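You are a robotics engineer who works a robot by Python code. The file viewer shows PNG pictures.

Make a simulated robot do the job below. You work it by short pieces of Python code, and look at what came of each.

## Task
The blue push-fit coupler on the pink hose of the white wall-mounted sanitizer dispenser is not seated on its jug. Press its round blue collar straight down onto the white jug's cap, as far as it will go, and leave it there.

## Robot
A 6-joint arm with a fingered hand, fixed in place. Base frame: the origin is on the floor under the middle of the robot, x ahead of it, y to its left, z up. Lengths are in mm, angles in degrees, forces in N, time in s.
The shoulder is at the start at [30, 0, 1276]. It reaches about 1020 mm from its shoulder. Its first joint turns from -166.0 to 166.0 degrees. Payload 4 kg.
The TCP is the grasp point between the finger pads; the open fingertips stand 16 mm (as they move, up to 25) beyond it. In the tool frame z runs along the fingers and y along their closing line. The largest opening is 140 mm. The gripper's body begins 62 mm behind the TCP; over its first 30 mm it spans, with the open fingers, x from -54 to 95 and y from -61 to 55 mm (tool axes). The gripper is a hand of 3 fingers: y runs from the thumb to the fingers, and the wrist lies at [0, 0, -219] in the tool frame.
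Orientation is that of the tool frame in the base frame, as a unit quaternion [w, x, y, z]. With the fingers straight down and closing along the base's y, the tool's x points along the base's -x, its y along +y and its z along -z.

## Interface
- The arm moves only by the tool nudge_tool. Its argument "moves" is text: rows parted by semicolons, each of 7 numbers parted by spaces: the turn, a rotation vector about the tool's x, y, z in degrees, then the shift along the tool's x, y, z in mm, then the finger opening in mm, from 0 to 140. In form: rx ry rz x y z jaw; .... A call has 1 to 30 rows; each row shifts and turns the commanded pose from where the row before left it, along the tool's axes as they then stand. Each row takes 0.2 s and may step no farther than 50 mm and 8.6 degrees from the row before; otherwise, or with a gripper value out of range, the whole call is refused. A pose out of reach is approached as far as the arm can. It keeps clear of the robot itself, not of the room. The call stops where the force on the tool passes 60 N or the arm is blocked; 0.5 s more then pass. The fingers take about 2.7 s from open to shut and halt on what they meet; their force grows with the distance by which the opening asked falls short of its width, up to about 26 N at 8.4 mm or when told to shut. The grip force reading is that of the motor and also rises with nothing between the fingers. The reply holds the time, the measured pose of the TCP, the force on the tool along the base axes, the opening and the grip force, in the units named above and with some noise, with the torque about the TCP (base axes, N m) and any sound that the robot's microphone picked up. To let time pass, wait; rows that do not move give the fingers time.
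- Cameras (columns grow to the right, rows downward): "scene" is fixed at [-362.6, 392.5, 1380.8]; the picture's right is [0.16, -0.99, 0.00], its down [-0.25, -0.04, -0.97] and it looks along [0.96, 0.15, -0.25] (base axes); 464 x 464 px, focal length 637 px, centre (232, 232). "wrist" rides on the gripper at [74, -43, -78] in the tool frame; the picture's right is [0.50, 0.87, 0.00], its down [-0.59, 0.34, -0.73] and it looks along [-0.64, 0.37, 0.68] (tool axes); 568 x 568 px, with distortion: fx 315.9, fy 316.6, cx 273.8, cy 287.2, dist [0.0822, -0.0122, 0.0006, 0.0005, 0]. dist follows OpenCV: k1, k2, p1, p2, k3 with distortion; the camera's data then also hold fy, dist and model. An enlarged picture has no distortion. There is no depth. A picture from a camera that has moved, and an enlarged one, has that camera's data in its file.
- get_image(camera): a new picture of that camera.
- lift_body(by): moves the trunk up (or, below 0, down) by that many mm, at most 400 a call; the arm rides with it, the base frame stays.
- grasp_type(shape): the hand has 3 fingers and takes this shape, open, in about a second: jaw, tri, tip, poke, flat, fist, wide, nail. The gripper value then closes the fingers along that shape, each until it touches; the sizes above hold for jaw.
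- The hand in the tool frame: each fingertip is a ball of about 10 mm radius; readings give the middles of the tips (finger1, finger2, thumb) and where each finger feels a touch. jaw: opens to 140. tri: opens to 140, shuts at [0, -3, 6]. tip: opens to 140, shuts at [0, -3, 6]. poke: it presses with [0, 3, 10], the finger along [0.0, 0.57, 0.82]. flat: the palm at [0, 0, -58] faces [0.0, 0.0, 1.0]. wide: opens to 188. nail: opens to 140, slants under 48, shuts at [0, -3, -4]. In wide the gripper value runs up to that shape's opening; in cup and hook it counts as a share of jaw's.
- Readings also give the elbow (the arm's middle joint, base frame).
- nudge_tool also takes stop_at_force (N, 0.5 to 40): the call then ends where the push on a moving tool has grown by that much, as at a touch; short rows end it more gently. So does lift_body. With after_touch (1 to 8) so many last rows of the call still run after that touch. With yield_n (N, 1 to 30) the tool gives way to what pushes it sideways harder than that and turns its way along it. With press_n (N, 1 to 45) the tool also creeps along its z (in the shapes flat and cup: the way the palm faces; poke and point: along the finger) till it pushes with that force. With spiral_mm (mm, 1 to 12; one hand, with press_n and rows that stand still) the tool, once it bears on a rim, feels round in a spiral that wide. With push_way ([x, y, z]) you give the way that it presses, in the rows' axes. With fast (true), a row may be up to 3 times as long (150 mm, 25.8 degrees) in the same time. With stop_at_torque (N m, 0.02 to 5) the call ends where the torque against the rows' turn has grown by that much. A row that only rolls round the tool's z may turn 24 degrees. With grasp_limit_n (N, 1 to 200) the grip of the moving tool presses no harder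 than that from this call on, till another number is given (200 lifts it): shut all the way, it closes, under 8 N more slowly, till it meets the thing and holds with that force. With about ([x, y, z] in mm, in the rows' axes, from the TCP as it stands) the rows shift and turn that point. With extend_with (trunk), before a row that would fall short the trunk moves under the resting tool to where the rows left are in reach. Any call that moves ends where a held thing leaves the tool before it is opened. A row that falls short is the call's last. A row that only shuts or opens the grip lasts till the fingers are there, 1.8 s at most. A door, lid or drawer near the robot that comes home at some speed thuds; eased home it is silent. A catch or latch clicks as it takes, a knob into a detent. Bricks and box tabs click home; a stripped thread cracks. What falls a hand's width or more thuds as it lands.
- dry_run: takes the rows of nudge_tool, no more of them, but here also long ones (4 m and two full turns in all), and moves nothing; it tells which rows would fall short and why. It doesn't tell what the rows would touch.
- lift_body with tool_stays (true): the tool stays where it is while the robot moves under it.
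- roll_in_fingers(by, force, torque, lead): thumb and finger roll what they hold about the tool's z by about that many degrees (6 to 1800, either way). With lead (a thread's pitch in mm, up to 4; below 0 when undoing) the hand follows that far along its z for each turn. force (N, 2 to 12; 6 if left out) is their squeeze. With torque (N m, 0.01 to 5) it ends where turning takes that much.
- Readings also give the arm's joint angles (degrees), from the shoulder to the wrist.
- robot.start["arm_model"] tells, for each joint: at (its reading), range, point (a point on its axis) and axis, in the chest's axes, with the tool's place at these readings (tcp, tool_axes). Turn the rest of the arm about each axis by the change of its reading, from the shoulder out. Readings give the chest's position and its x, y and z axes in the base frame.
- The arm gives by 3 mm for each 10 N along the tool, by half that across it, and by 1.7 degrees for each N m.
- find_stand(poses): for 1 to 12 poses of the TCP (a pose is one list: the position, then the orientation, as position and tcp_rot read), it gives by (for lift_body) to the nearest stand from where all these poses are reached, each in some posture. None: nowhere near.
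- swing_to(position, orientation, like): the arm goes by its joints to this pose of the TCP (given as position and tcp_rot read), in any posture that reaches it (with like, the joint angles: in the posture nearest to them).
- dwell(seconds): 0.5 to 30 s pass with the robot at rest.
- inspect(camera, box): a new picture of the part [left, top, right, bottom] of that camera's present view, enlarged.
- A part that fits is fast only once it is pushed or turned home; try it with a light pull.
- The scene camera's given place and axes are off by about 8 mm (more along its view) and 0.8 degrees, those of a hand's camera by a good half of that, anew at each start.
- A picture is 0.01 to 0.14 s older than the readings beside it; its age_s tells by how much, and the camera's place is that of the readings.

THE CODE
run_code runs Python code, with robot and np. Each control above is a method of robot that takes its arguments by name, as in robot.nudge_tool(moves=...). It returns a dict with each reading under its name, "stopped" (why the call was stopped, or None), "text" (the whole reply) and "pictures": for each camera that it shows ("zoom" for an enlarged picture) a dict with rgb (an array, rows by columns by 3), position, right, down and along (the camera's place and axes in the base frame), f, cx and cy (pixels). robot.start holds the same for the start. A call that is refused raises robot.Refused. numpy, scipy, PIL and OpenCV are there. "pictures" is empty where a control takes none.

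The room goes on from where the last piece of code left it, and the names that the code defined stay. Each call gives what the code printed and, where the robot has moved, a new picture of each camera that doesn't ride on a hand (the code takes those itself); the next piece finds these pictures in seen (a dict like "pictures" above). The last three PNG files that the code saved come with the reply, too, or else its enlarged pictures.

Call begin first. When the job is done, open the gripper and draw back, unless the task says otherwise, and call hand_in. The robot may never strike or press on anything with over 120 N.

Request:
begin()

```text
The code runs in /workdir/runs/start0.
time_s: 0.0
position: [105.4, 373.2, 1207.7]
tcp_rot: [0.0, 0.001, 1.0, 0.0]
contact_force: [-0.2, -0.2, 0.6]
ft_torque: [0.01, -0.01, 0.0]
opening: 140.0
grip_force: 0.0
shape: jaw
fingertips: [[68.9, 39.7, 6.1], [-69.0, 40.2, 5.6], [0.1, -80.3, 6.2]]
joint angles: [-78.4, 3.3, 0.0, 129.0, 0.0, 90.0, -11.6]
elbow: [31.0, 19.6, 1638.6]
trunk travel left (down, up): [-275.0, 315.0]
chest position: [1.2, 0.5, 1274.9]
chest axes: [[1.0, 0.0, -0.0001], [0.0, 1.0, -0.0002], [0.0001, 0.0002, 1.0]]
at 0 s; pictures: scene
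```

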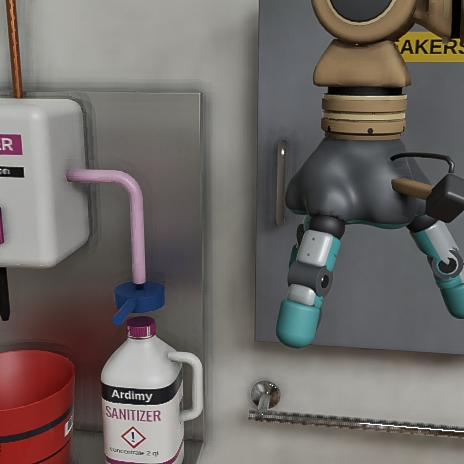

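```python
from PIL import Image
import json
print({k:v for k,v in robot.start.items() if k not in ('pictures',)})
r=robot.inspect(camera='scene',box=[80,250,220,390])
Image.fromarray(r['pictures']['zoom']['rgb']).save('z.png')
print({k:v for k,v in r['pictures']['zoom'].items() if k!='rgb'})
r=robot.get_image(camera='wrist')
Image.fromarray(r['pictures']['wrist']['rgb']).save('w.png')
print({k:v for k,v in r['pictures']['wrist'].items() if k!='rgb'})
print(r['text'])
```

```text
{'stopped': None, 'text': 'time_s: 0.0\nposition: [105.4, 373.2, 1207.7]\ntcp_rot: [0.0, 0.001, 1.0, 0.0]\ncontact_force: [-0.2, -0.2, 0.6]\nft_torque: [0.01, -0.01, 0.0]\nopening: 140.0\ngrip_force: 0.0\nshape: jaw\nfingertips: [[68.9, 39.7, 6.1], [-69.0, 40.2, 5.6], [0.1, -80.3, 6.2]]\njoint angles: [-78.4, 3.3, 0.0, 129.0, 0.0, 90.0, -11.6]\nelbow: [31.0, 19.6, 1638.6]\ntrunk travel left (down, up): [-275.0, 315.0]\nchest position: [1.2, 0.5, 1274.9]\nchest axes: [[1.0, 0.0, -0.0001], [0.0, 1.0, -0.0002], [0.0001, 0.0002, 1.0]]', 'time_s': 0.0, 'position': [105.4, 373.2, 1207.7], 'tcp_rot': [0.0, 0.001, 1.0, 0.0], 'contact_force': [-0.2, -0.2, 0.6], 'ft_torque': [0.01, -0.01, 0.0], 'opening': 140.0, 'grip_force': 0.0, 'shape': 'jaw', 'fingertips': [[68.9, 39.7, 6.1], [-69.0, 40.2, 5.6], [0.1, -80.3, 6.2]], 'joint angles': [-78.4, 3.3, 0.0, 129.0, 0.0, 90.0, -11.6], 'elbow': [31.0, 19.6, 1638.6], 'trunk travel left (down, up)': [-275.0, 315.0], 'chest position': [1.2, 0.5, 1274.9], 'chest axes': [[1.0, 0.0, -0.0001], [0.0, 1.0, -0.0002], [0.0001, 0.0002, 1.0]], 'arm_model': {'at': [-78.4, 3.29, 0.0, 129.04, 0.0, 90.0, -11.6], 'range': [[-164.0, 164.0], [-52.0, 84.0], [0.0, 0.0], [28.0, 167.0], [-164.0, 164.0], [-115.0, 115.0], [-172.0, 172.0]], 'point': [[29.9, -0.2, -165.4], [29.9, -0.2, 0.2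], [31.2, 5.9, 109.3], [34.1, 20.2, 363.7], [86.6, 275.9, 152.1], [106.7, 373.8, 152.1], [106.7, 373.8, 87.1]], 'axis': [[0.0001, 0.0002, -1.0], [0.0, 0.0, 0.0], [0.0, 0.0, 0.0], [0.0, 0.0, 0.0], [0.201, 0.9796, 0.0002], [-0.9796, 0.201, -0.0001], [0.0001, 0.0002, -1.0]], 'slides': [False, False, False, False, False, False, False], 'tcp': [106.7, 373.9, -66.9], 'tool_axes': [[-1.0, 0.0, -0.0001], [0.0, 1.0, 0.0002], [0.0001, 0.0002, -1.0]]}}
{'position': array([-362.6,  392.5, 1380.8]), 'right': array([ 0.1552, -0.9879,  0.    ]), 'down': array([-0.2477, -0.0389, -0.9681]), 'along': array([ 0.9563,  0.1502, -0.2507]), 'f': 2112.6, 'cx': 503.8, 'cy': -59.7, 'age_s': 0.022}
{'position': array([  32.7,  333.4, 1285.5]), 'right': array([-0.5017,  0.865 ,  0.    ]), 'down': array([0.588 , 0.3411, 0.7334]), 'along': array([ 0.6344,  0.368 , -0.6798]), 'f': 315.9, 'cx': 273.8, 'cy': 287.2, 'fy': 316.6, 'dist': array([ 0.0822, -0.0122,  0.0006,  0.0005,  0.    ]), 'model': 'radial', 'age_s': 0.022}
taken
at 0 s; pictures: z.png, w.png
```

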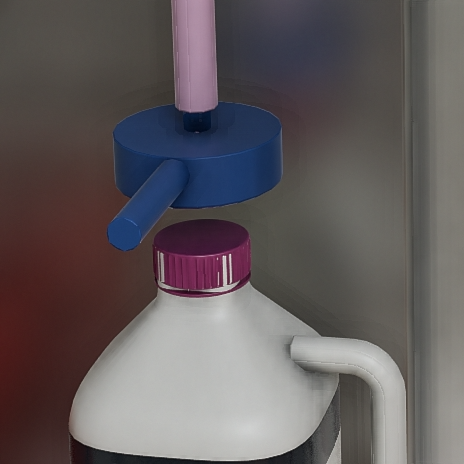

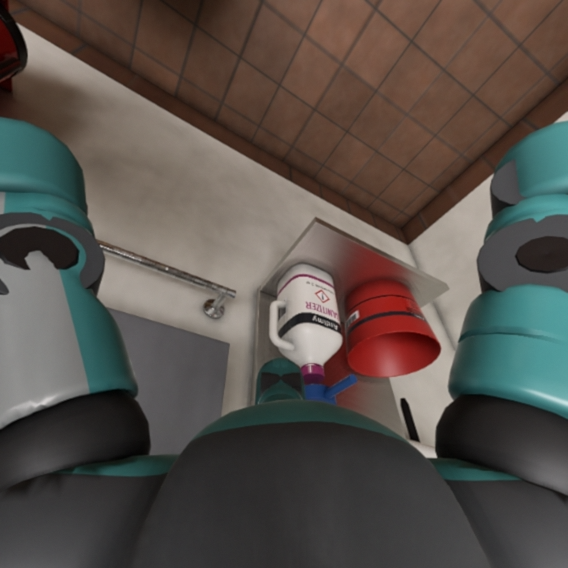

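```python
import cv2
from scipy.spatial.transform import Rotation as Rot
def save(p,name): Image.fromarray(p['rgb']).save(name)
def ray(p,u,v):
    if 'dist' in p and p.get('dist') is not None:
        K=np.array([[p['f'],0,p['cx']],[0,p.get('fy',p['f']),p['cy']],[0,0,1]])
        x,y=cv2.undistortPoints(np.array([[[u,v]]],float),K,np.array(p['dist'],float))[0,0]
    else:
        x=(u-p['cx'])/p['f']; y=(v-p['cy'])/p.get('fy',p['f'])
    d=np.array(p['along'])+x*np.array(p['right'])+y*np.array(p['down'])
    return np.array(p['position'],float), d/np.linalg.norm(d)
def tri(rays):
    A=np.zeros((3,3));b=np.zeros(3)
    for o,d in rays:
        M=np.eye(3)-np.outer(d,d);A+=M;b+=M@o
    X=np.linalg.solve(A,b)
    return X,[float(np.linalg.norm((np.eye(3)-np.outer(d,d))@(X-o))) for o,d in rays]
def proj(p,X):
    X=np.atleast_2d(X)-np.array(p['position'])
    x=X@np.array(p['right']);y=X@np.array(p['down']);z=X@np.array(p['along'])
    x=x/z;y=y/z
    if p.get('dist') is not None:
        k1,k2,p1,p2,k3=p['dist'];r2=x*x+y*y;s=1+k1*r2+k2*r2**2+k3*r2**3
        x,y=x*s+2*p1*x*y+p2*(r2+2*x*x),y*s+p1*(r2+2*y*y)+2*p2*x*y
    return np.stack([x*p['f']+p['cx'],y*p.get('fy',p['f'])+p['cy']],1)
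W0=r['pictures']['wrist']
S0=robot.inspect(camera='scene',box=[80,250,220,390])['pictures']['zoom']
WZ0=robot.inspect(camera='wrist',box=[260,320,380,440])['pictures']['zoom']
save(WZ0,'wz.png')
print({k:v for k,v in WZ0.items() if k!='rgb'})
print(tri([ray(S0,202,262),ray(W0,313,373)]))
print(tri([ray(S0,124,235),ray(W0,353,379)]))
```

```text
{'position': array([  32.7,  333.4, 1285.5]), 'right': array([-0.5017,  0.865 ,  0.    ]), 'down': array([0.588 , 0.3411, 0.7334]), 'along': array([ 0.6344,  0.368 , -0.6798]), 'f': 1509.0, 'cx': 65.8, 'cy': -150.9, 'age_s': 0.022}
(array([ 434.04539702,  645.07338693, 1023.81509815]), [3.2143237558907383, 3.2143237558908777])
(array([ 345.38905731,  647.02961393, 1072.24589805]), [2.9979594417532165, 2.997959441753744])
at 0 s; pictures: wz.png
```

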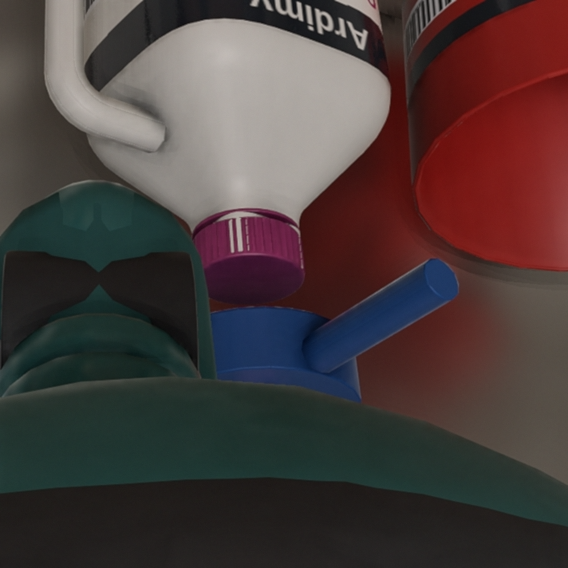

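```python
SC=robot.get_image(camera='scene')['pictures']['scene']
print('rail mount',tri([ray(SC,264,393),ray(W0,213,309)]))
print('shelf corner',tri([ray(SC,203,440),ray(W0,258,290)]))
print('cap top',tri([ray(S0,202,238),ray(WZ0,251,278)]))
print('rod tip',tri([ray(S0,124,235),ray(WZ0,441,281)]))
print('spout tip',tri([ray(SC,5,319),ray(W0,403,399)]))
def onplane(p,u,v,ax,val):
    o,d=ray(p,u,v);t=(val-o[ax])/d[ax];return o+t*d
for n,(u,v) in dict(hosebend=(135,180),hosestart=(70,175),hosebot=(139,283),dispR_bot=(88,250),dispRtop=(82,105)).items():
    print(n,onplane(SC,u,v,0,434))
z=robot.inspect(camera='scene',box=[0,80,300,380])['pictures']['zoom'];save(z,'z.png')
def q2R(q): return Rot.from_quat([q[1],q[2],q[3],q[0]]).as_matrix()
def R2q(R):
    x,y,z,w=Rot.from_matrix(R).as_quat();return [float(w),float(x),float(y),float(z)]
last=robot.start
def state():
    global last
    last=robot.dwell(seconds=0.5);return last
def pose(r=None):
    r=r or last
    return np.array(r['position'],float),q2R(r['tcp_rot'])
def rows_to(P,R,jaw,step=30,astep=6,frm=None):
    p0,R0=frm if frm is not None else pose()
    rv=Rot.from_matrix(R0.T@R).as_rotvec()
    n=int(max(1,np.ceil(np.linalg.norm(P-p0)/step),np.ceil(np.degrees(np.linalg.norm(rv))/astep)))
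    rows=[]
    for i in range(n):
        Ri=R0@Rot.from_rotvec(rv*i/n).as_matrix()
        s=Ri.T@((P-p0)/n)
        rows.append(' '.join('%.3f'%a for a in list(np.degrees(rv)/n)+list(s)+[jaw]))
    return rows
def brief(r):
    for k in ['stopped','time_s','position','tcp_rot','contact_force','ft_torque','opening','fingertips','joint angles','elbow']:
        print(k,r.get(k))
def go(P,R,jaw,step=30,astep=6,**kw):
    global last
    rows=rows_to(np.array(P,float),R,jaw,step,astep)
    for i in range(0,len(rows),30):
        last=robot.nudge_tool(moves=';'.join(rows[i:i+30]),**kw)
        if last['stopped']: break
    return last
```

```text
rail mount (array([513.42796582, 477.23893145, 896.43124474]), [4.526572051248411, 4.526572051248319])
shelf corner (array([508.20271167, 571.48202957, 808.45420847]), [5.5446419687361335, 5.544641968736136])
cap top (array([ 435.02457846,  644.75605836, 1033.42414035]), [4.03672581048689, 4.036725810486889])
rod tip (array([ 344.37863747,  646.66648478, 1072.68617672]), [2.993706141594562, 2.993706141594633])
spout tip (array([ 421.44957546,  840.89670132, 1029.96204228]), [4.563323789822494, 4.563323789822039])
hosebend [ 434.          646.39903734 1237.24400529]
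hosestart [ 434.          735.87658636 1241.56388494]
hosebot [ 434.          646.36564427 1094.73963232]
dispR_bot [ 434.          716.88081959 1138.53851032]
dispRtop [ 434.          713.42689388 1333.28245919]
at 0 s; pictures: z.png
```

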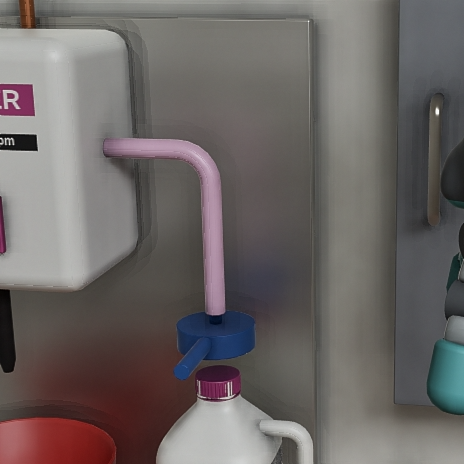

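```python
last=robot.grasp_type(shape='poke');print(last['text'])
w=robot.get_image(camera='wrist')['pictures']['wrist'];save(w,'w.png')
```

```text
time_s: 1.6
position: [105.4, 373.2, 1207.7]
tcp_rot: [0.0, 0.001, 1.0, 0.0]
contact_force: [1.1, -1.0, 0.0]
ft_torque: [-0.04, 0.01, 0.02]
opening: 0.4
grip_force: 0.0
shape: poke
fingertips: [[29.4, 16.8, -16.4], [-28.9, 17.6, -16.7], [-0.1, -3.0, 1.4]]
joint angles: [-78.4, 3.3, 0.0, 129.0, 0.0, 90.0, -11.6]
elbow: [31.0, 19.6, 1638.6]
trunk travel left (down, up): [-275.0, 315.0]
chest position: [1.2, 0.5, 1274.9]
chest axes: [[1.0, 0.0, -0.0001], [0.0, 1.0, -0.0002], [0.0001, 0.0002, 1.0]]
at 2 s; pictures: scene, w.png
```

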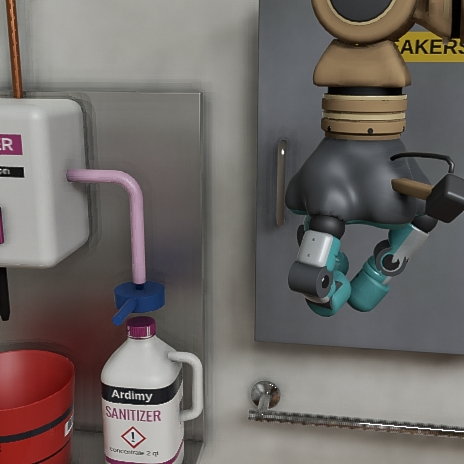

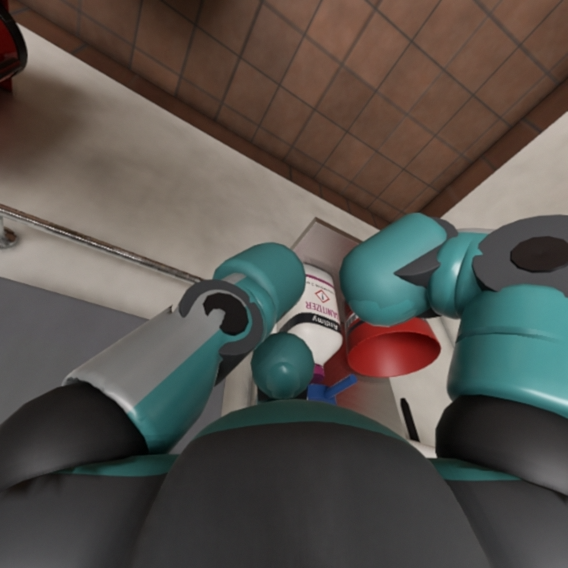

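```python
ims=[]
def hz():
    return robot.inspect(camera='scene',box=[264,150,464,350])['pictures']['zoom']['rgb']
ims.append(hz())
for s in ['flat','fist','jaw']:
    last=robot.grasp_type(shape=s);print(s,last['fingertips'],last['opening'])
    if s=='jaw':
        last=robot.nudge_tool(moves='0 0 0 0 0 0 45');print(last['fingertips'],last['opening'])
    ims.append(hz())
Image.fromarray(np.vstack([np.hstack(ims[:2]),np.hstack(ims[2:])])).save('h.png')
```

```text
flat [[27.9, 15.7, 11.5], [-27.6, 16.4, 11.8], [0.2, 4.7, -5.1]] 132.7
fist [[7.9, 4.2, -2.6], [-8.3, 4.2, -1.7], [0.3, -5.0, -5.7]] 0.2
jaw [[55.4, 31.2, 10.9], [-54.9, 32.6, 10.4], [-0.3, -76.9, 7.5]] 138.4
[[24.6, 14.1, 4.5], [-24.5, 15.1, 4.2], [0.3, -31.2, 5.1]] 43.1
at 7 s; pictures: scene, h.png
```

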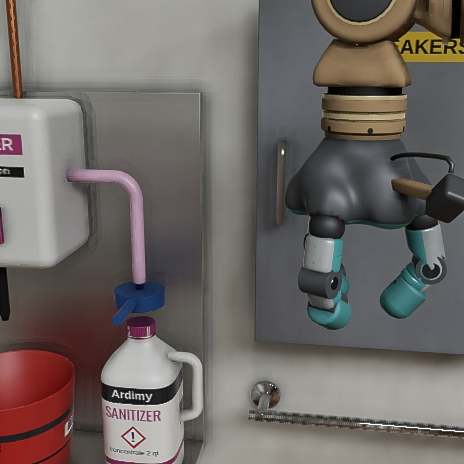

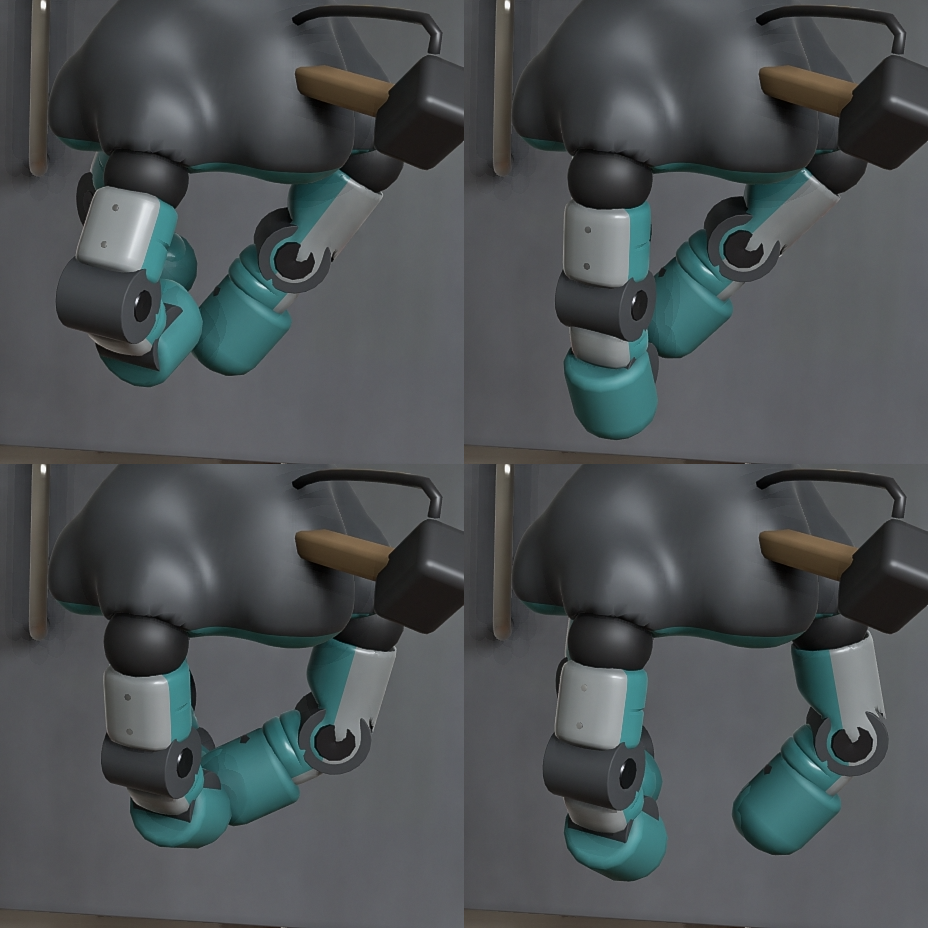

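```python
def Rtool(tilt,az=0):
    t=np.radians(tilt)
    z=np.array([np.sin(t),0,-np.cos(t)]);y=np.array([-np.cos(t),0,-np.sin(t)]);x=np.cross(y,z)
    return Rot.from_euler('z',az,degrees=True).as_matrix()@np.stack([x,y,z],1)
R1=Rtool(50)
state()
rows=rows_to(np.array([270,630,1180.]),R1,140)
rows+=rows_to(np.array([410,645,1110.]),R1,140,frm=(np.array([270,630,1180.]),R1))
rows+=rows_to(np.array([410,645,1040.]),R1,140,frm=(np.array([410,645,1110.]),R1))
print(len(rows))
print(robot.dry_run(moves=';'.join(rows))['text'])
```

```text
26
would fall short: row 3, 4, 5, 6, 7, 8, 9, 10, 11, 12, 13, 14, 15, 16, 17, 18, 19, 20, 21, 22, 23, 24, 25, 26 (row 3: the arm would meet the robot's body; short by 17.0 mm and 5.0 degrees; another posture of the arm reaches the last pose; with extend_with the robot looks for a place from which the rows are in reach)
fingertips at the last pose, as now bent (base frame): [[406.0, 618.0, 1025.0], [405.0, 674.0, 1025.0], [437.0, 647.0, 1062.0]]
at 7 s; pictures: scene
```

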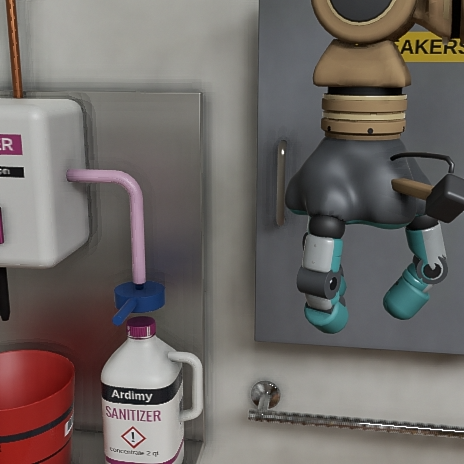

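```python
def chain(wps,jaw,step=45,astep=8):
    f=pose();rows=[];marks=[]
    for P,R in wps:
        P=np.array(P,float)
        rows+=rows_to(P,R,jaw,step,astep,frm=f);f=(P,R);marks.append(len(rows))
    return rows,marks
p0,R0=pose()
for wps in [
 [([250,560,1200],R0)],
 [([250,560,1200],R0),([250,600,1180],Rtool(0)),([280,630,1180],R1),([410,645,1110],R1),([410,645,1040],R1)],
 [([200,450,1150],R0),([250,600,1150],Rtool(0)),([280,630,1150],R1),([410,645,1110],R1),([410,645,1040],R1)],
 ]:
    rows,m=chain(wps,140,step=150,astep=20);print(m)
    print(robot.dry_run(moves=';'.join(rows))['text'])
print(robot.find_stand(poses=[[280,630,1180]+R2q(R1),[410,645,1110]+R2q(R1),[410,645,1040]+R2q(R1)])['text'])
```

```text
[2]
would fall short: row 1, 2 (row 1: the arm would meet the robot's body; short by 53.0 mm and 0.0 degrees; another posture of the arm reaches the last pose; with extend_with the robot looks for a place from which the rows are in reach)
fingertips at the last pose, as now bent (base frame): [[223.0, 577.0, 1195.0], [279.0, 577.0, 1195.0], [251.0, 528.0, 1195.0]]
[2, 7, 10, 11, 12]
would fall short: row 1, 2, 3, 4, 5, 6, 7, 8, 9, 10, 11, 12 (row 1: the arm would meet the robot's body; short by 53.0 mm and 0.0 degrees; another posture of the arm reaches the last pose; with extend_with the robot looks for a place from which the rows are in reach)
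fingertips at the last pose, as now bent (base frame): [[405.0, 618.0, 1025.0], [405.0, 674.0, 1025.0], [437.0, 646.0, 1062.0]]
[1, 6, 9, 10, 11]
would fall short: row 1, 2, 3, 4, 5, 6, 7, 8, 9, 10, 11 (row 1: the arm would meet the robot's body; short by 34.0 mm and 0.0 degrees; another posture of the arm reaches the last pose; with extend_with the robot looks for a place from which the rows are in reach)
fingertips at the last pose, as now bent (base frame): [[405.0, 618.0, 1025.0], [405.0, 674.0, 1025.0], [437.0, 646.0, 1062.0]]
by: 0.0
at 7 s; pictures: scene
```

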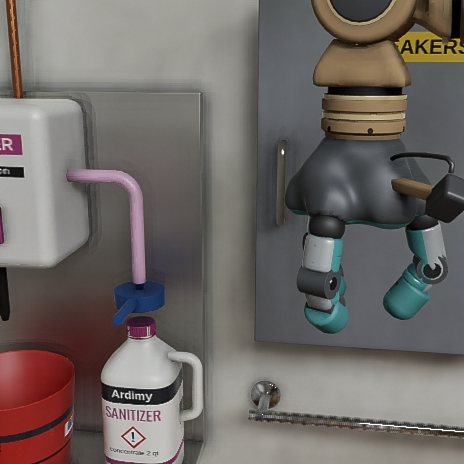

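```python
def dr(wps,**k):
    rows,m=chain(wps,140,**k);t=robot.dry_run(moves=';'.join(rows))['text']
    return m,t.split('\n')[0]
for d in [(100,0,0),(-100,0,0),(0,100,0),(0,200,0),(0,-60,0),(0,0,100),(0,0,-100),(100,100,100),(150,200,100)]:
    print(d,dr([(p0+np.array(d),R0)],step=20))
for ax in 'xyz':
    for s in (-40,40):
        print(ax,s,dr([(p0,Rot.from_euler(ax,s,degrees=True).as_matrix()@R0)],astep=8))
```

```text
(100, 0, 0) ([5], 'every row is in reach')
(-100, 0, 0) ([5], "would fall short: row 3, 4, 5 (row 3: the arm would meet the robot's body; short by 18.0 mm and 0.0 degrees; no clear posture reaches the last pose from here; it does with the tool turned by [0.0, 30.0, 0.0] degrees about the base axes; with extend_with the robot looks for a place from which the rows are in reach)")
(0, 100, 0) ([5], "would fall short: row 3, 4, 5 (row 3: the arm would meet the robot's body; short by 10.0 mm and 0.0 degrees; the last pose is in reach with the trunk moved by 200.0 mm; with extend_with the robot looks for a place from which the rows are in reach)")
(0, 200, 0) ([11], "would fall short: row 3, 4, 5, 6, 7, 8, 9, 10, 11 (row 3: the arm would meet the robot's body; short by 6.0 mm and 0.0 degrees; the last pose is in reach with the trunk moved by 150.0 mm; with extend_with the robot looks for a place from which the rows are in reach)")
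(0, -60, 0) ([3], 'every row is in reach')
(0, 0, 100) ([5], 'every row is in reach')
(0, 0, -100) ([5], 'every row is in reach')
(100, 100, 100) ([9], 'every row is in reach')
(150, 200, 100) ([14], "would fall short: row 4, 5, 6, 7, 8, 9, 10, 11, 12, 13, 14 (row 4: the arm would meet the robot's body; short by 6.0 mm and 0.0 degrees; another posture of the arm reaches the last pose; with extend_with the robot looks for a place from which the rows are in reach)")
x -40 ([6], "would fall short: row 3, 4, 5, 6 (row 3: the arm would meet the robot's body; short by 1.0 mm and 7.0 degrees; no clear posture reaches the last pose from here; it does with the tool turned by [21.0, 16.0, -14.0] degrees about the base axes; with extend_with the robot looks for a place from which the rows are in reach)")
x 40 ([6], 'every row is in reach')
y -40 ([6], "would fall short: row 3, 4, 5, 6 (row 3: the arm would meet the robot's body; short by 1.0 mm and 7.0 degrees; no clear posture reaches the last pose from here; it does with the tool turned by [0.0, 30.0, 0.0] degrees about the base axes; with extend_with the robot looks for a place from which the rows are in reach)")
y 40 ([6], 'every row is in reach')
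z -40 ([5], 'every row is in reach')
z 40 ([5], 'every row is in reach')
at 7 s; pictures: scene
```

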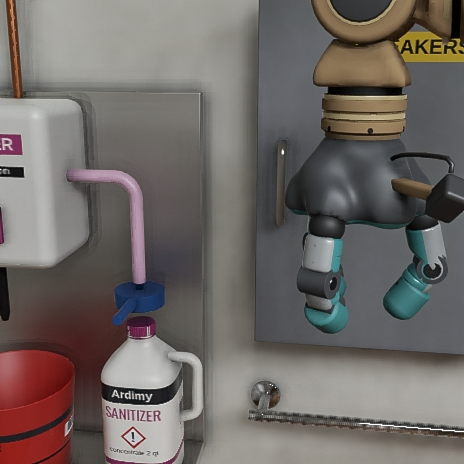

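```python
Rz=lambda a:Rot.from_euler('z',a,degrees=True).as_matrix()
for wps in [
 [([300,373,1207],R0),([300,650,1207],R0)],
 [([250,373,1207],R0),([250,650,1207],R0)],
 [([105,373,1100],R0),([250,600,1100],R0)],
 [([105,373,1000],R0),([250,600,1000],R0)],
 [([205,473,1307],R0),([300,650,1307],R0)],
 [([105,373,1400],R0),([250,650,1400],R0)],
 [([300,373,1207],R0),([300,600,1207],R0),([300,600,1207],Rtool(0)),([300,630,1180],R1)],
 [([300,373,1207],R0),([300,373,1207],Rtool(0)),([330,373,1180],R1),([330,645,1180],R1)],
 ]:
    print([w[0] for w in wps],dr(wps,step=35,astep=20))
```

```text
[[300, 373, 1207], [300, 650, 1207]] ([6, 14], "would fall short: row 9, 10, 11, 12, 13, 14 (row 9: the arm would meet the robot's body; short by 25.0 mm and 0.0 degrees; another posture of the arm reaches the last pose; with extend_with the robot looks for a place from which the rows are in reach)")
[[250, 373, 1207], [250, 650, 1207]] ([5, 13], "would fall short: row 7, 8, 9, 10, 11, 12, 13 (row 7: the arm would meet the robot's body; short by 12.0 mm and 0.0 degrees; another posture of the arm reaches the last pose; with extend_with the robot looks for a place from which the rows are in reach)")
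[[105, 373, 1100], [250, 600, 1100]] ([4, 12], "would fall short: row 4, 5, 6, 7, 8, 9, 10, 11, 12 (row 4: the arm would meet the robot's body; short by 4.0 mm and 0.0 degrees; another posture of the arm reaches the last pose; with extend_with the robot looks for a place from which the rows are in reach)")
[[105, 373, 1000], [250, 600, 1000]] ([6, 14], "would fall short: row 4, 5, 6, 7, 8, 9, 10, 11, 12, 13, 14 (row 4: the arm would meet the robot's body; short by 35.0 mm and 0.0 degrees; another posture of the arm reaches the last pose; with extend_with the robot looks for a place from which the rows are in reach)")
[[205, 473, 1307], [300, 650, 1307]] ([5, 11], "would fall short: row 7, 8, 9, 10, 11 (row 7: the arm would meet the robot's body; short by 34.0 mm and 0.0 degrees; another posture of the arm reaches the last pose; with extend_with the robot looks for a place from which the rows are in reach)")
[[105, 373, 1400], [250, 650, 1400]] ([6, 15], "would fall short: row 4, 5, 6, 7, 8, 9, 10, 11, 12, 13, 14, 15 (row 4: the arm would meet the robot's body; short by 24.0 mm and 0.0 degrees; another posture of the arm reaches the last pose; with extend_with the robot looks for a place from which the rows are in reach)")
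[[300, 373, 1207], [300, 600, 1207], [300, 600, 1207], [300, 630, 1180]] ([6, 13, 18, 21], "would fall short: row 9, 10, 11, 12, 13, 14, 15, 16, 17, 18, 19, 20, 21 (row 9: the arm would meet the robot's body; short by 18.0 mm and 0.0 degrees; another posture of the arm reaches the last pose; with extend_with the robot looks for a place from which the rows are in reach)")
[[300, 373, 1207], [300, 373, 1207], [330, 373, 1180], [330, 645, 1180]] ([6, 11, 14, 22], "would fall short: row 14, 15, 16, 17, 18, 19, 20, 21, 22 (row 14: the arm would meet the robot's body; short by 4.0 mm and 5.0 degrees; another posture of the arm reaches the last pose; with extend_with the robot looks for a place from which the rows are in reach)")
at 7 s; pictures: scene
```

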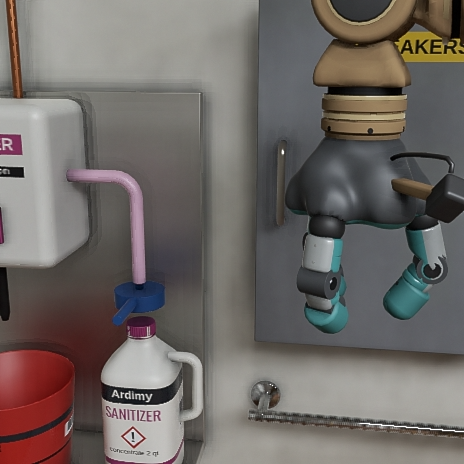

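```python
last=robot.lift_body(by=220);brief(last);print(last['chest position'])
p0,R0=pose()
for wps in [
 [([250,580,1300],Rtool(0)),([280,630,1180],R1),([410,645,1110],R1),([410,645,1040],R1)],
 [([250,580,1420],R0),([250,600,1300],Rtool(0)),([280,630,1180],R1),([410,645,1110],R1),([410,645,1040],R1)],
 ]:
    print([w[0] for w in wps],dr(wps,step=35,astep=20))
```

```text
stopped None
time_s 10.6
position [107.1, 375.3, 1429.1]
tcp_rot [0.0, 0.001, 1.0, 0.0]
contact_force [-0.4, -0.9, 0.0]
ft_torque [0.03, 0.01, -0.02]
opening 44.2
fingertips [[27.5, 15.7, 5.5], [-27.7, 16.4, 6.8], [0.2, -32.6, 5.4]]
joint angles [-78.4, 3.1, 0.0, 128.5, 0.0, 90.0, -11.6]
elbow [31.5, 19.5, 1856.6]
[-0.1, -0.3, 1492.4]
[[250, 580, 1300], [280, 630, 1180], [410, 645, 1110], [410, 645, 1040]] ([9, 13, 18, 20], "would fall short: row 2, 3, 4, 5, 6, 7, 8, 9, 10, 11, 12, 13, 14, 15, 16, 17, 18, 19, 20 (row 2: the arm would meet the robot's body; short by 7.0 mm and 3.0 degrees; the last pose is in reach with the trunk moved by -100.0 mm; with extend_with the robot looks for a place from which the rows are in reach)")
[[250, 580, 1420], [250, 600, 1300], [280, 630, 1180], [410, 645, 1110], [410, 645, 1040]] ([8, 13, 17, 22, 24], "would fall short: row 3, 4, 5, 6, 7, 8, 9, 10, 11, 12, 13, 14, 15, 16, 17, 18, 19, 20, 21, 22, 23, 24 (row 3: the arm would meet the robot's body; short by 36.0 mm and 0.0 degrees; the last pose is in reach with the trunk moved by -100.0 mm; with extend_with the robot looks for a place from which the rows are in reach)")
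at 11 s; pictures: scene
```

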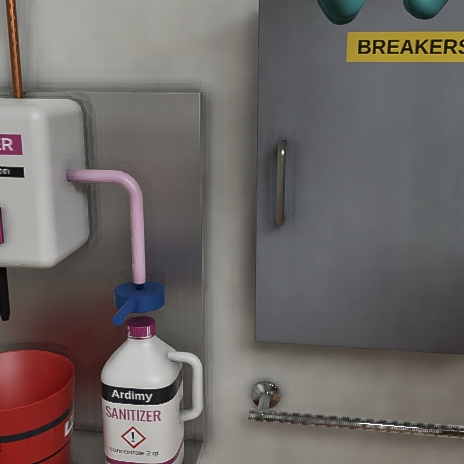

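```python
Rl=Rz(-136)@R0
print(dr([(p0,Rl)],astep=8))
go(p0,Rl,140,astep=8);brief(last)
w=robot.get_image(camera='wrist')['pictures']['wrist'];save(w,'w.png')
```

```text
([17], 'every row is in reach')
stopped None
time_s 14.3
position [107.3, 374.7, 1427.4]
tcp_rot [0.0, 0.928, 0.373, 0.002]
contact_force [0.0, 0.0, 0.1]
ft_torque [0.02, 0.0, 0.0]
opening 139.2
fingertips [[68.5, 39.3, 5.9], [-67.9, 39.3, 7.8], [0.0, -80.3, 4.8]]
joint angles [-78.5, 3.0, 0.0, 128.7, -0.2, 89.9, 124.7]
elbow [35.4, 19.9, 1857.1]
at 14 s; pictures: scene, w.png
```

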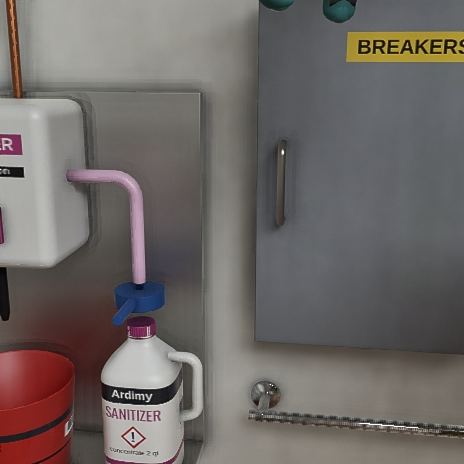

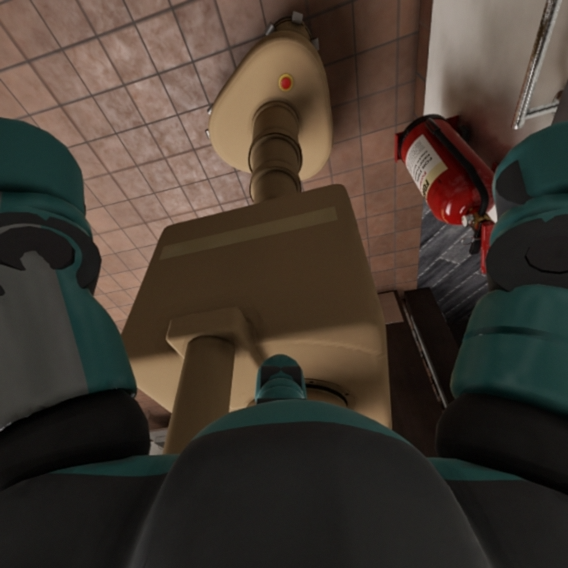

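```python
for zz in (1300,1330,1360):
    print(zz,onplane(w,210,338,2,zz).round(),onplane(w,322,392,2,zz).round())
import re
def wp(az,rad,h):
    # tcp for tool straight down; h = wrist height above shoulder
    return [30+rad*np.cos(np.radians(az)),rad*np.sin(np.radians(az)),1492+h-219]
go(p0,R0,140,astep=8);p0,_=pose()
for h in (150,0,-100,-250):
  out=[]
  for rad in (450,520,580,640,700):
    wps=[(wp(40,400,150),R0),(wp(40,rad,h),R0)]
    f=pose();rows=[]
    for P,R in wps:
        P=np.array(P);rows+=rows_to(P,R,140,150,20,frm=f);f=(P,R)
    n0=len(rows);azs=list(range(43,95,3))
    for a in azs:
        P=np.array(wp(a,rad,h));rows+=rows_to(P,R0,140,150,20,frm=f);f=(P,R0)
    t=robot.dry_run(moves=';'.join(rows))['text']
    m=re.search(r'\(row (\d+): ([^;]*)',t)
    out.append((rad,'all' if not m else (azs[int(m[1])-n0-1] if int(m[1])>n0 else 'early', m[2][-12:])))
  print(h,out)
```

```text
1300 [ -26.  183. 1300.] [  74.    8. 1300.]
1330 [  -3.  223. 1330.] [  82.   74. 1330.]
1360 [  20.  263. 1360.] [  90.  139. 1360.]
150 [(450, (76, "robot's body")), (520, (61, "robot's body")), (580, (82, "robot's body")), (640, (82, "robot's body")), (700, 'all')]
0 [(450, (82, "robot's body")), (520, (82, "robot's body")), (580, (88, "robot's body")), (640, 'all'), (700, 'all')]
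-100 [(450, ('early', 'he shoulder)')), (520, 'all'), (580, 'all'), (640, 'all'), (700, 'all')]
-250 [(450, ('early', 'he shoulder)')), (520, ('early', 'he shoulder)')), (580, 'all'), (640, ('early', 'he shoulder)')), (700, ('early', 'he shoulder)'))]
at 18 s; pictures: scene
```

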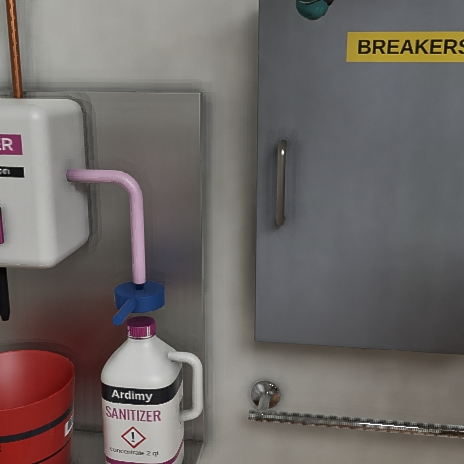

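```python
print('box corner',tri([ray(SC,255,341),ray(W0,228,343)]))
print('box handle ~',onplane(SC,281,222,0,440))
last=robot.lift_body(by=-160);print(last['chest position']);p0,_=pose()
SH=last['chest position'][2]
def wp(az,rad,h): return [30+rad*np.cos(np.radians(az)),rad*np.sin(np.radians(az)),SH+h-219]
path=[(wp(54,390,150),R0),(wp(54,450,0),R0),(wp(70,520,0),R0),(wp(73,600,0),R0)]
print([np.round(p[0]) for p in path])
print(dr(path,step=30,astep=8))
print(dr(path+[([230,590,1130],Rtool(0)),([300,630,1150],R1),([410,645,1110],R1),([410,645,1040],R1)],step=60,astep=20))
```

```text
box corner (array([ 427.41699215,  482.99841012, 1020.16584164]), [3.596932756899342, 3.5969327568992773])
box handle ~ [ 440.          454.31065129 1186.35663036]
[-0.9, 0.9, 1337.4]
[array([ 259.,  316., 1268.]), array([ 295.,  364., 1118.]), array([ 208.,  489., 1118.]), array([ 205.,  574., 1118.])]
([6, 12, 18, 21], 'every row is in reach')
([3, 6, 9, 11, 16, 19, 21, 23], 'every row is in reach')
at 21 s; pictures: scene
```

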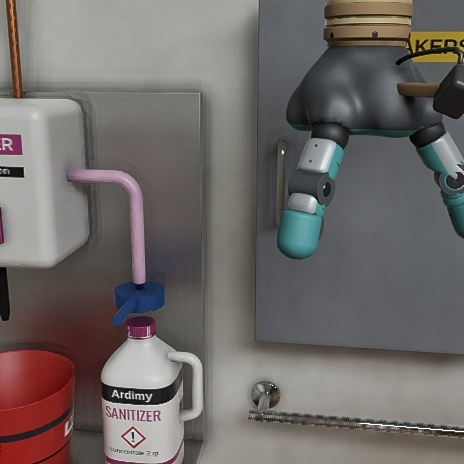

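```python
last=robot.nudge_tool(moves='0 0 0 0 0 0 50')
for P,R in path:
    go(P,R,50,step=25)
    print(last['position'],last['stopped'],last['joint angles'])
    if last['stopped'] or np.linalg.norm(np.array(last['position'])-P)>8: break
brief(last)
```

```text
[260.7, 314.9, 1268.0] None [-53.7, 4.8, 0.0, 129.2, 0.1, 90.1, -36.3]
[291.8, 365.0, 1117.4] None [-54.3, 33.8, 0.0, 154.1, 0.0, 90.1, -35.7]
[212.2, 486.5, 1120.3] None [-69.6, 39.7, 0.0, 146.0, 0.0, 90.1, -20.0]
[204.1, 577.9, 1116.7] None [-73.2, 48.3, 0.0, 136.5, 0.2, 89.9, -16.8]
stopped None
time_s 29.9
position [204.1, 577.9, 1116.7]
tcp_rot [0.0, 0.0, 1.0, 0.002]
contact_force [0.6, -0.1, -0.5]
ft_torque [0.04, -0.04, 0.04]
opening 48.9
fingertips [[31.3, 17.6, 6.3], [-31.1, 17.6, 5.4], [0.0, -35.8, 6.1]]
joint angles [-73.2, 48.3, 0.0, 136.5, 0.2, 89.9, -16.8]
elbow [109.6, 263.1, 1579.8]
at 30 s; pictures: scene
```

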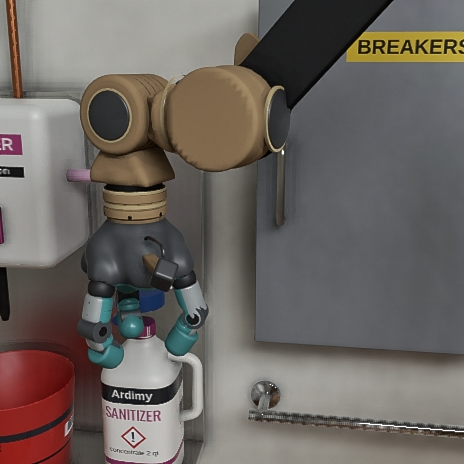

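```python
go([225,595,1125],Rtool(0),50,astep=7);print(last['position'],last['stopped'])
go([300,640,1130],R1,140,astep=6);brief(last)
state()
V=[]
w=robot.get_image(camera='wrist')['pictures']['wrist'];save(w,'w.png');V.append(w)
print(proj(w,[[434,645,1087],[344,646,1072]]))
```

```text
[224.4, 593.9, 1125.1] None
stopped None
time_s 35.3
position [298.8, 641.9, 1130.7]
tcp_rot [-0.298, 0.642, -0.641, 0.297]
contact_force [-0.3, 0.1, -0.1]
ft_torque [-0.01, 0.01, 0.01]
opening 139.2
fingertips [[70.2, 40.0, 4.8], [-69.8, 40.5, 5.3], [0.3, -80.3, 5.4]]
joint angles [-81.0, 60.6, 0.0, 136.6, -49.5, 83.1, -95.9]
elbow [79.6, 313.6, 1514.2]
[[190.93467661  88.96261528]
 [296.67927198 203.49535046]]
at 36 s; pictures: scene, w.png
```

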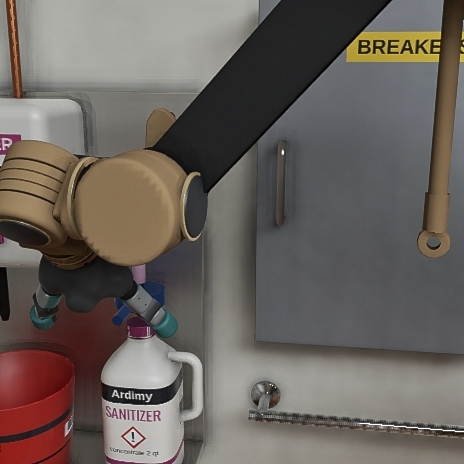

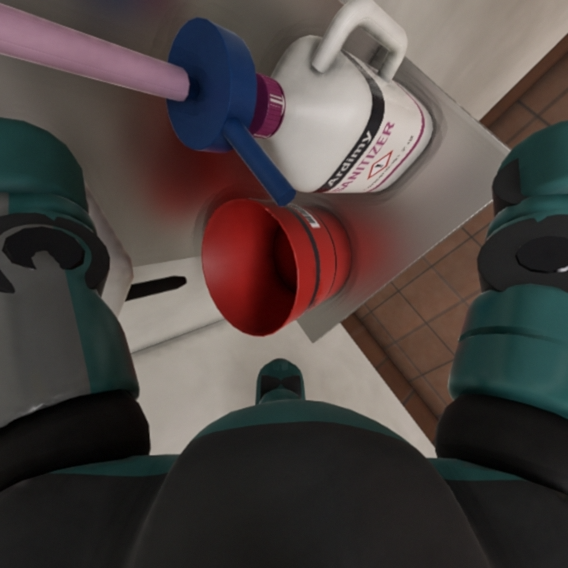

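```python
def zoomat(w,X,half,cam='wrist'):
    u,v=proj(w,X)[0];S=w['rgb'].shape[0]
    u=min(max(u,half),S-half);v=min(max(v,half),S-half)
    return robot.inspect(camera=cam,box=[int(u-half),int(v-half),int(u+half),int(v+half)])['pictures']['zoom']
Z=[zoomat(w,[420,645,1070],110)]
for P in ([320,590,1080],[350,650,1120]):
    go(P,R1,140,step=20);state();print(last['position'],last['stopped'],last['contact_force'])
    w=robot.get_image(camera='wrist')['pictures']['wrist'];V.append(w)
    Z.append(zoomat(w,[420,645,1070],130))
for i,z in enumerate(Z): save(z,f'z{i}.png')
```

```text
[322.2, 588.7, 1079.1] None [0.3, 0.3, 0.2]
[349.1, 648.5, 1119.6] None [0.4, 0.2, 0.4]
at 39 s; pictures: scene, z0.png, z1.png, z2.png
```

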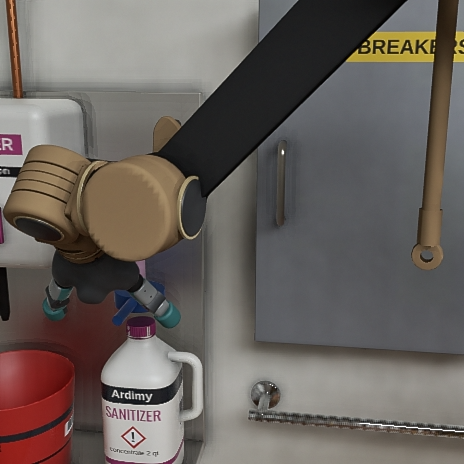

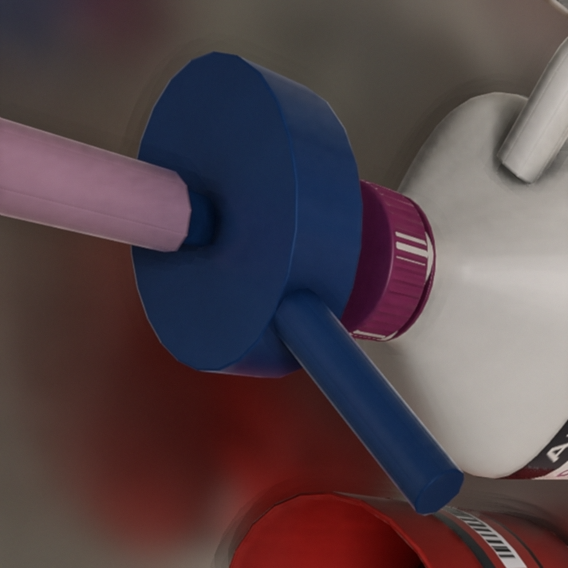

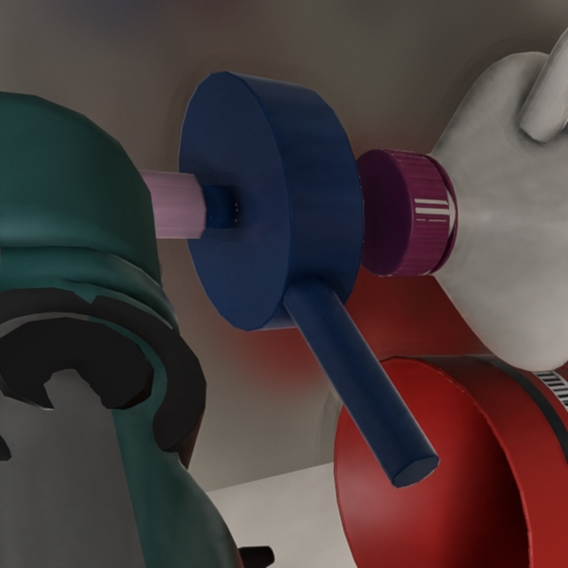

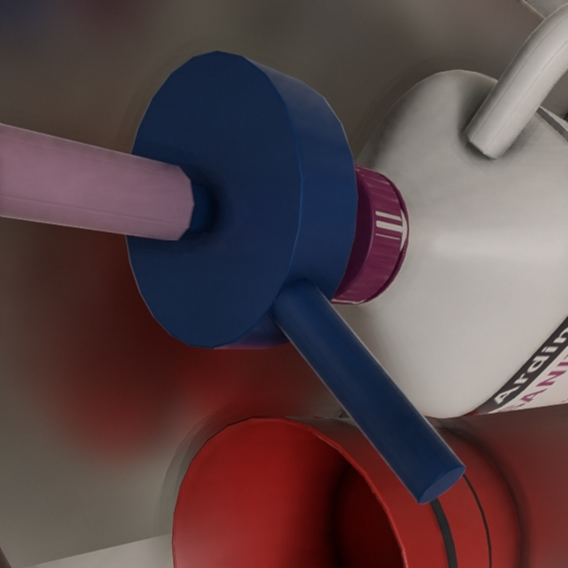

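```python
from scipy.optimize import least_squares
def fitc(obs,x0):
    def res(x):
        o=[]
        for p,pts in obs:
            th=np.linspace(0,2*np.pi,1500)
            C=proj(p,np.stack([x[0]+x[3]*np.cos(th),x[1]+x[3]*np.sin(th),np.full_like(th,x[2])],1))
            for q in pts:
                d=np.linalg.norm(C-np.array(q),axis=1);i=d.argmin()
                t=C[(i+1)%1499]-C[i-1 if i else -2];t/=np.linalg.norm(t)
                e=np.array(q)-C[i];o.append(e[0]*t[1]-e[1]*t[0])
        return o
    s=least_squares(res,x0,diff_step=1e-4);return s.x.round(1),np.sqrt(np.mean(s.fun**2)).round(2)
top=[(Z[0],[(215,52),(190,60),(160,100),(140,150),(133,255),(146,315),(177,361),(205,372),(240,360),(280,300),(295,230),(295,170),(282,110),(255,68)]),
(Z[1],[(222,71),(200,85),(184,120),(179,160),(192,255),(210,298),(235,326),(252,330),(275,315),(288,250),(287,200),(277,145),(260,103),(240,78)]),
(Z[2],[(217,51),(190,58),(160,88),(135,140),(128,240),(143,295),(170,335),(200,348),(230,342),(265,312),(295,245),(302,185),(293,120),(270,78),(245,57)])]
print('top',fitc(top,[434,645,1087,35]))
bot=[(Z[0],[(328,103),(348,140),(361,190),(361,245),(350,295),(285,376)]),(Z[1],[(316,92),(340,125),(357,175),(363,230),(355,280)]),(Z[2],[(325,97),(345,135),(356,180),(354,235),(340,280)])]
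print('bot',fitc(bot,[434,645,1060,35]))
cap=[(Z[1],[(385,150),(405,180),(412,220),(405,255),(388,276),(368,268),(362,160)]),(Z[0],[(365,183),(388,215),(394,255),(385,295),(360,328)])]
print('cap',fitc(cap,[434,645,1033,20]))
print('rodtip',tri([ray(Z[0],440,493),ray(Z[1],416,472),ray(Z[2],442,484)]))
print('handle end',tri([ray(Z[0],515,170),ray(Z[1],535,130),ray(Z[2],482,146)]))
```

```text
top (array([ 460.7,  655.5, 1063.6,   36.1]), np.float64(2.67))
bot (array([ 460.5,  655.7, 1042.9,   36.9]), np.float64(2.23))
cap (array([ 464. ,  658. , 1009.6,   20.9]), np.float64(1.69))
rodtip (array([ 360.19940915,  656.33881223, 1056.06758564]), [1.0453999793033544, 0.36849251558074697, 0.9628276026473805])
handle end (array([460.06622679, 614.86680097, 962.17047027]), [1.4903235465815203, 0.6000368175305747, 1.1560208118280146])
at 39 s; pictures: none, as the robot has not moved
```

```python
print(tri([ray(Z[0],440,493),ray(Z[1],416,472),ray(Z[2],442,484),ray(S0,124,235),ray(WZ0,441,281)]))
print(proj(S0,[[360.2,656.3,1056],[460.7,655.5,1063.6]]),proj(WZ0,[[360.2,656.3,1056]]))
for P,R in (([340,715,1130],R1),([330,640,1130],Rtool(50,-25))):
    print(dr([(P,R)],step=20))
    go(P,R,140,step=20);state();print(last['position'],last['stopped'],last['contact_force'])
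    w=robot.get_image(camera='wrist')['pictures']['wrist'];V.append(w)
    Z.append(zoomat(w,[435,655,1055],120))
for i in (3,4): save(Z[i],f'z{i}.png')
```

```text
(array([ 355.66010567,  651.51285204, 1065.30121889]), [1.1767721558581323, 4.590726179616038, 1.9815429582889115, 5.126441596055318, 4.552681424262548])
[[117.75288989 265.77273524]
 [196.02479598 156.88508993]] [[425.38353873 269.32447238]]
([4], 'every row is in reach')
[339.2, 715.2, 1131.3] None [0.1, -0.2, 0.0]
([4], 'every row is in reach')
[329.4, 641.8, 1128.7] None [0.5, -0.6, 0.3]
at 43 s; pictures: scene, z3.png, z4.png
```

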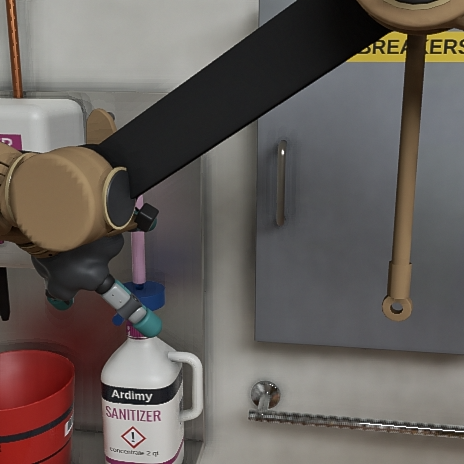

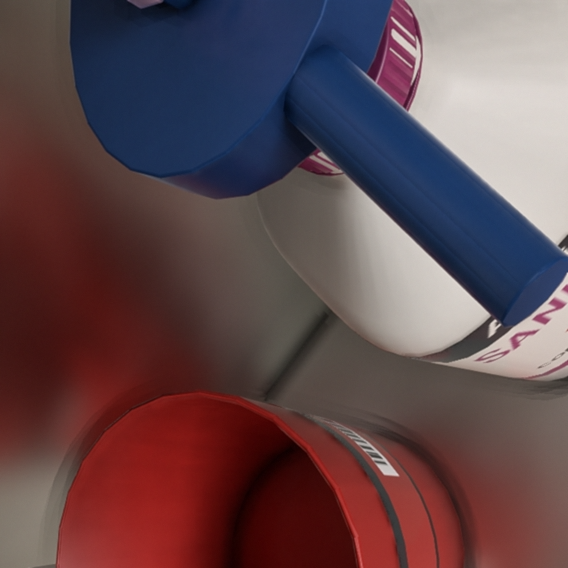

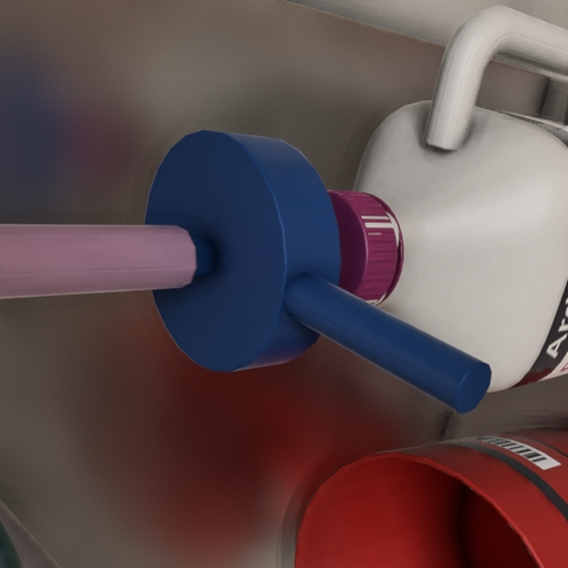

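```python
top+= [(Z[3],[(70,30),(77,95),(98,142),(130,170),(165,177),(225,150),(270,103),(322,15)]),
 (Z[4],[(203,130),(180,138),(158,170),(146,220),(155,295),(172,337),(197,364),(222,372),(255,355),(280,310),(286,255),(275,195),(255,160),(230,137)])]
print('top',fitc(top,[450,650,1070,35]))
tips=[ray(Z[0],440,493),ray(Z[1],416,472),ray(Z[2],442,484),ray(Z[3],536,292),ray(Z[4],474,387)]
print('rodtip',tri(tips))
print('handle end',tri([ray(Z[0],515,170),ray(Z[1],535,130),ray(Z[2],482,146),ray(Z[4],440,146)]))
bot+=[(Z[4],[(300,150),(325,185),(338,235),(337,275),(312,345),(285,362)]),(Z[3],[(218,198),(250,194),(285,175),(380,45),(392,5)])]
print('bot',fitc(bot,[450,650,1050,35]))
cap+=[(Z[4],[(340,193),(357,215),(366,250),(361,285)])]
print('cap',fitc(cap,[450,650,1020,20]))
```

```text
top (array([ 460.4,  655.4, 1063.7,   36.1]), np.float64(2.34))
rodtip (array([ 359.59994481,  655.78672578, 1056.70698843]), [1.1964411221749862, 0.6427118703514877, 0.7923748415286225, 0.6642716576604392, 0.18193867937723712])
handle end (array([460.6218557 , 615.17874788, 961.48914956]), [1.310015604159255, 0.5997597683578426, 1.3890401049436123, 0.3802704274141853])
bot (array([ 459. ,  654.9, 1043.8,   36.5]), np.float64(2.06))
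cap (array([ 462.4,  656.8, 1011.1,   20.7]), np.float64(1.93))
at 43 s; pictures: none, as the robot has not moved
```

```python
go([360,655,1125],R1,140,step=20)
last=robot.grasp_type(shape='poke');print(last['fingertips'],last['opening'])
last=robot.nudge_tool(moves='0 0 0 0 0 0 0;0 0 0 0 0 0 0');print(last['fingertips'],last['opening'])
def tipsw(r=None):
    r=r or last;p,R=pose(r);return (p+np.array(r['fingertips'])@R.T).round(1)
go([410,655,1100],R1,0,step=15,stop_at_force=5);state();brief(last);print(tipsw())
C=np.array([460.4,655.4,1063.7])
def overlay(z,name):
    im=z['rgb'].copy();th=np.linspace(0,2*np.pi,60)
    for q in proj(z,C+36*np.stack([np.cos(th),np.sin(th),0*th],1)): cv2.circle(im,(int(q[0]),int(q[1])),1,(255,255,0),-1)
    for q in proj(z,tipsw()): cv2.circle(im,(int(q[0]),int(q[1])),3,(255,0,0),-1)
    Image.fromarray(im).save(name)
w=robot.get_image(camera='wrist')['pictures']['wrist'];overlay(w,'w.png')
```

```text
[[28.9, 17.3, -16.5], [-29.3, 16.5, -16.4], [-0.4, -3.5, 1.5]] 0.1
[[30.9, 18.3, -18.1], [-31.1, 18.0, -18.1], [-0.4, -3.5, 1.5]] 0.1
stopped None
time_s 49.6
position [408.9, 653.4, 1100.4]
tcp_rot [-0.297, 0.641, -0.641, 0.3]
contact_force [0.6, 0.4, 0.0]
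ft_torque [0.0, -0.01, -0.01]
opening 0.1
fingertips [[30.9, 18.3, -18.1], [-31.1, 18.0, -18.1], [-0.4, -3.5, 1.5]]
joint angles [-72.1, 69.0, 0.0, 132.4, -48.6, 76.6, -101.8]
elbow [133.2, 323.9, 1469.9]
[[ 383.2  622.5 1098.2]
 [ 383.5  684.5 1098.2]
 [ 412.3  653.8 1102.1]]
at 50 s; pictures: scene, w.png
```

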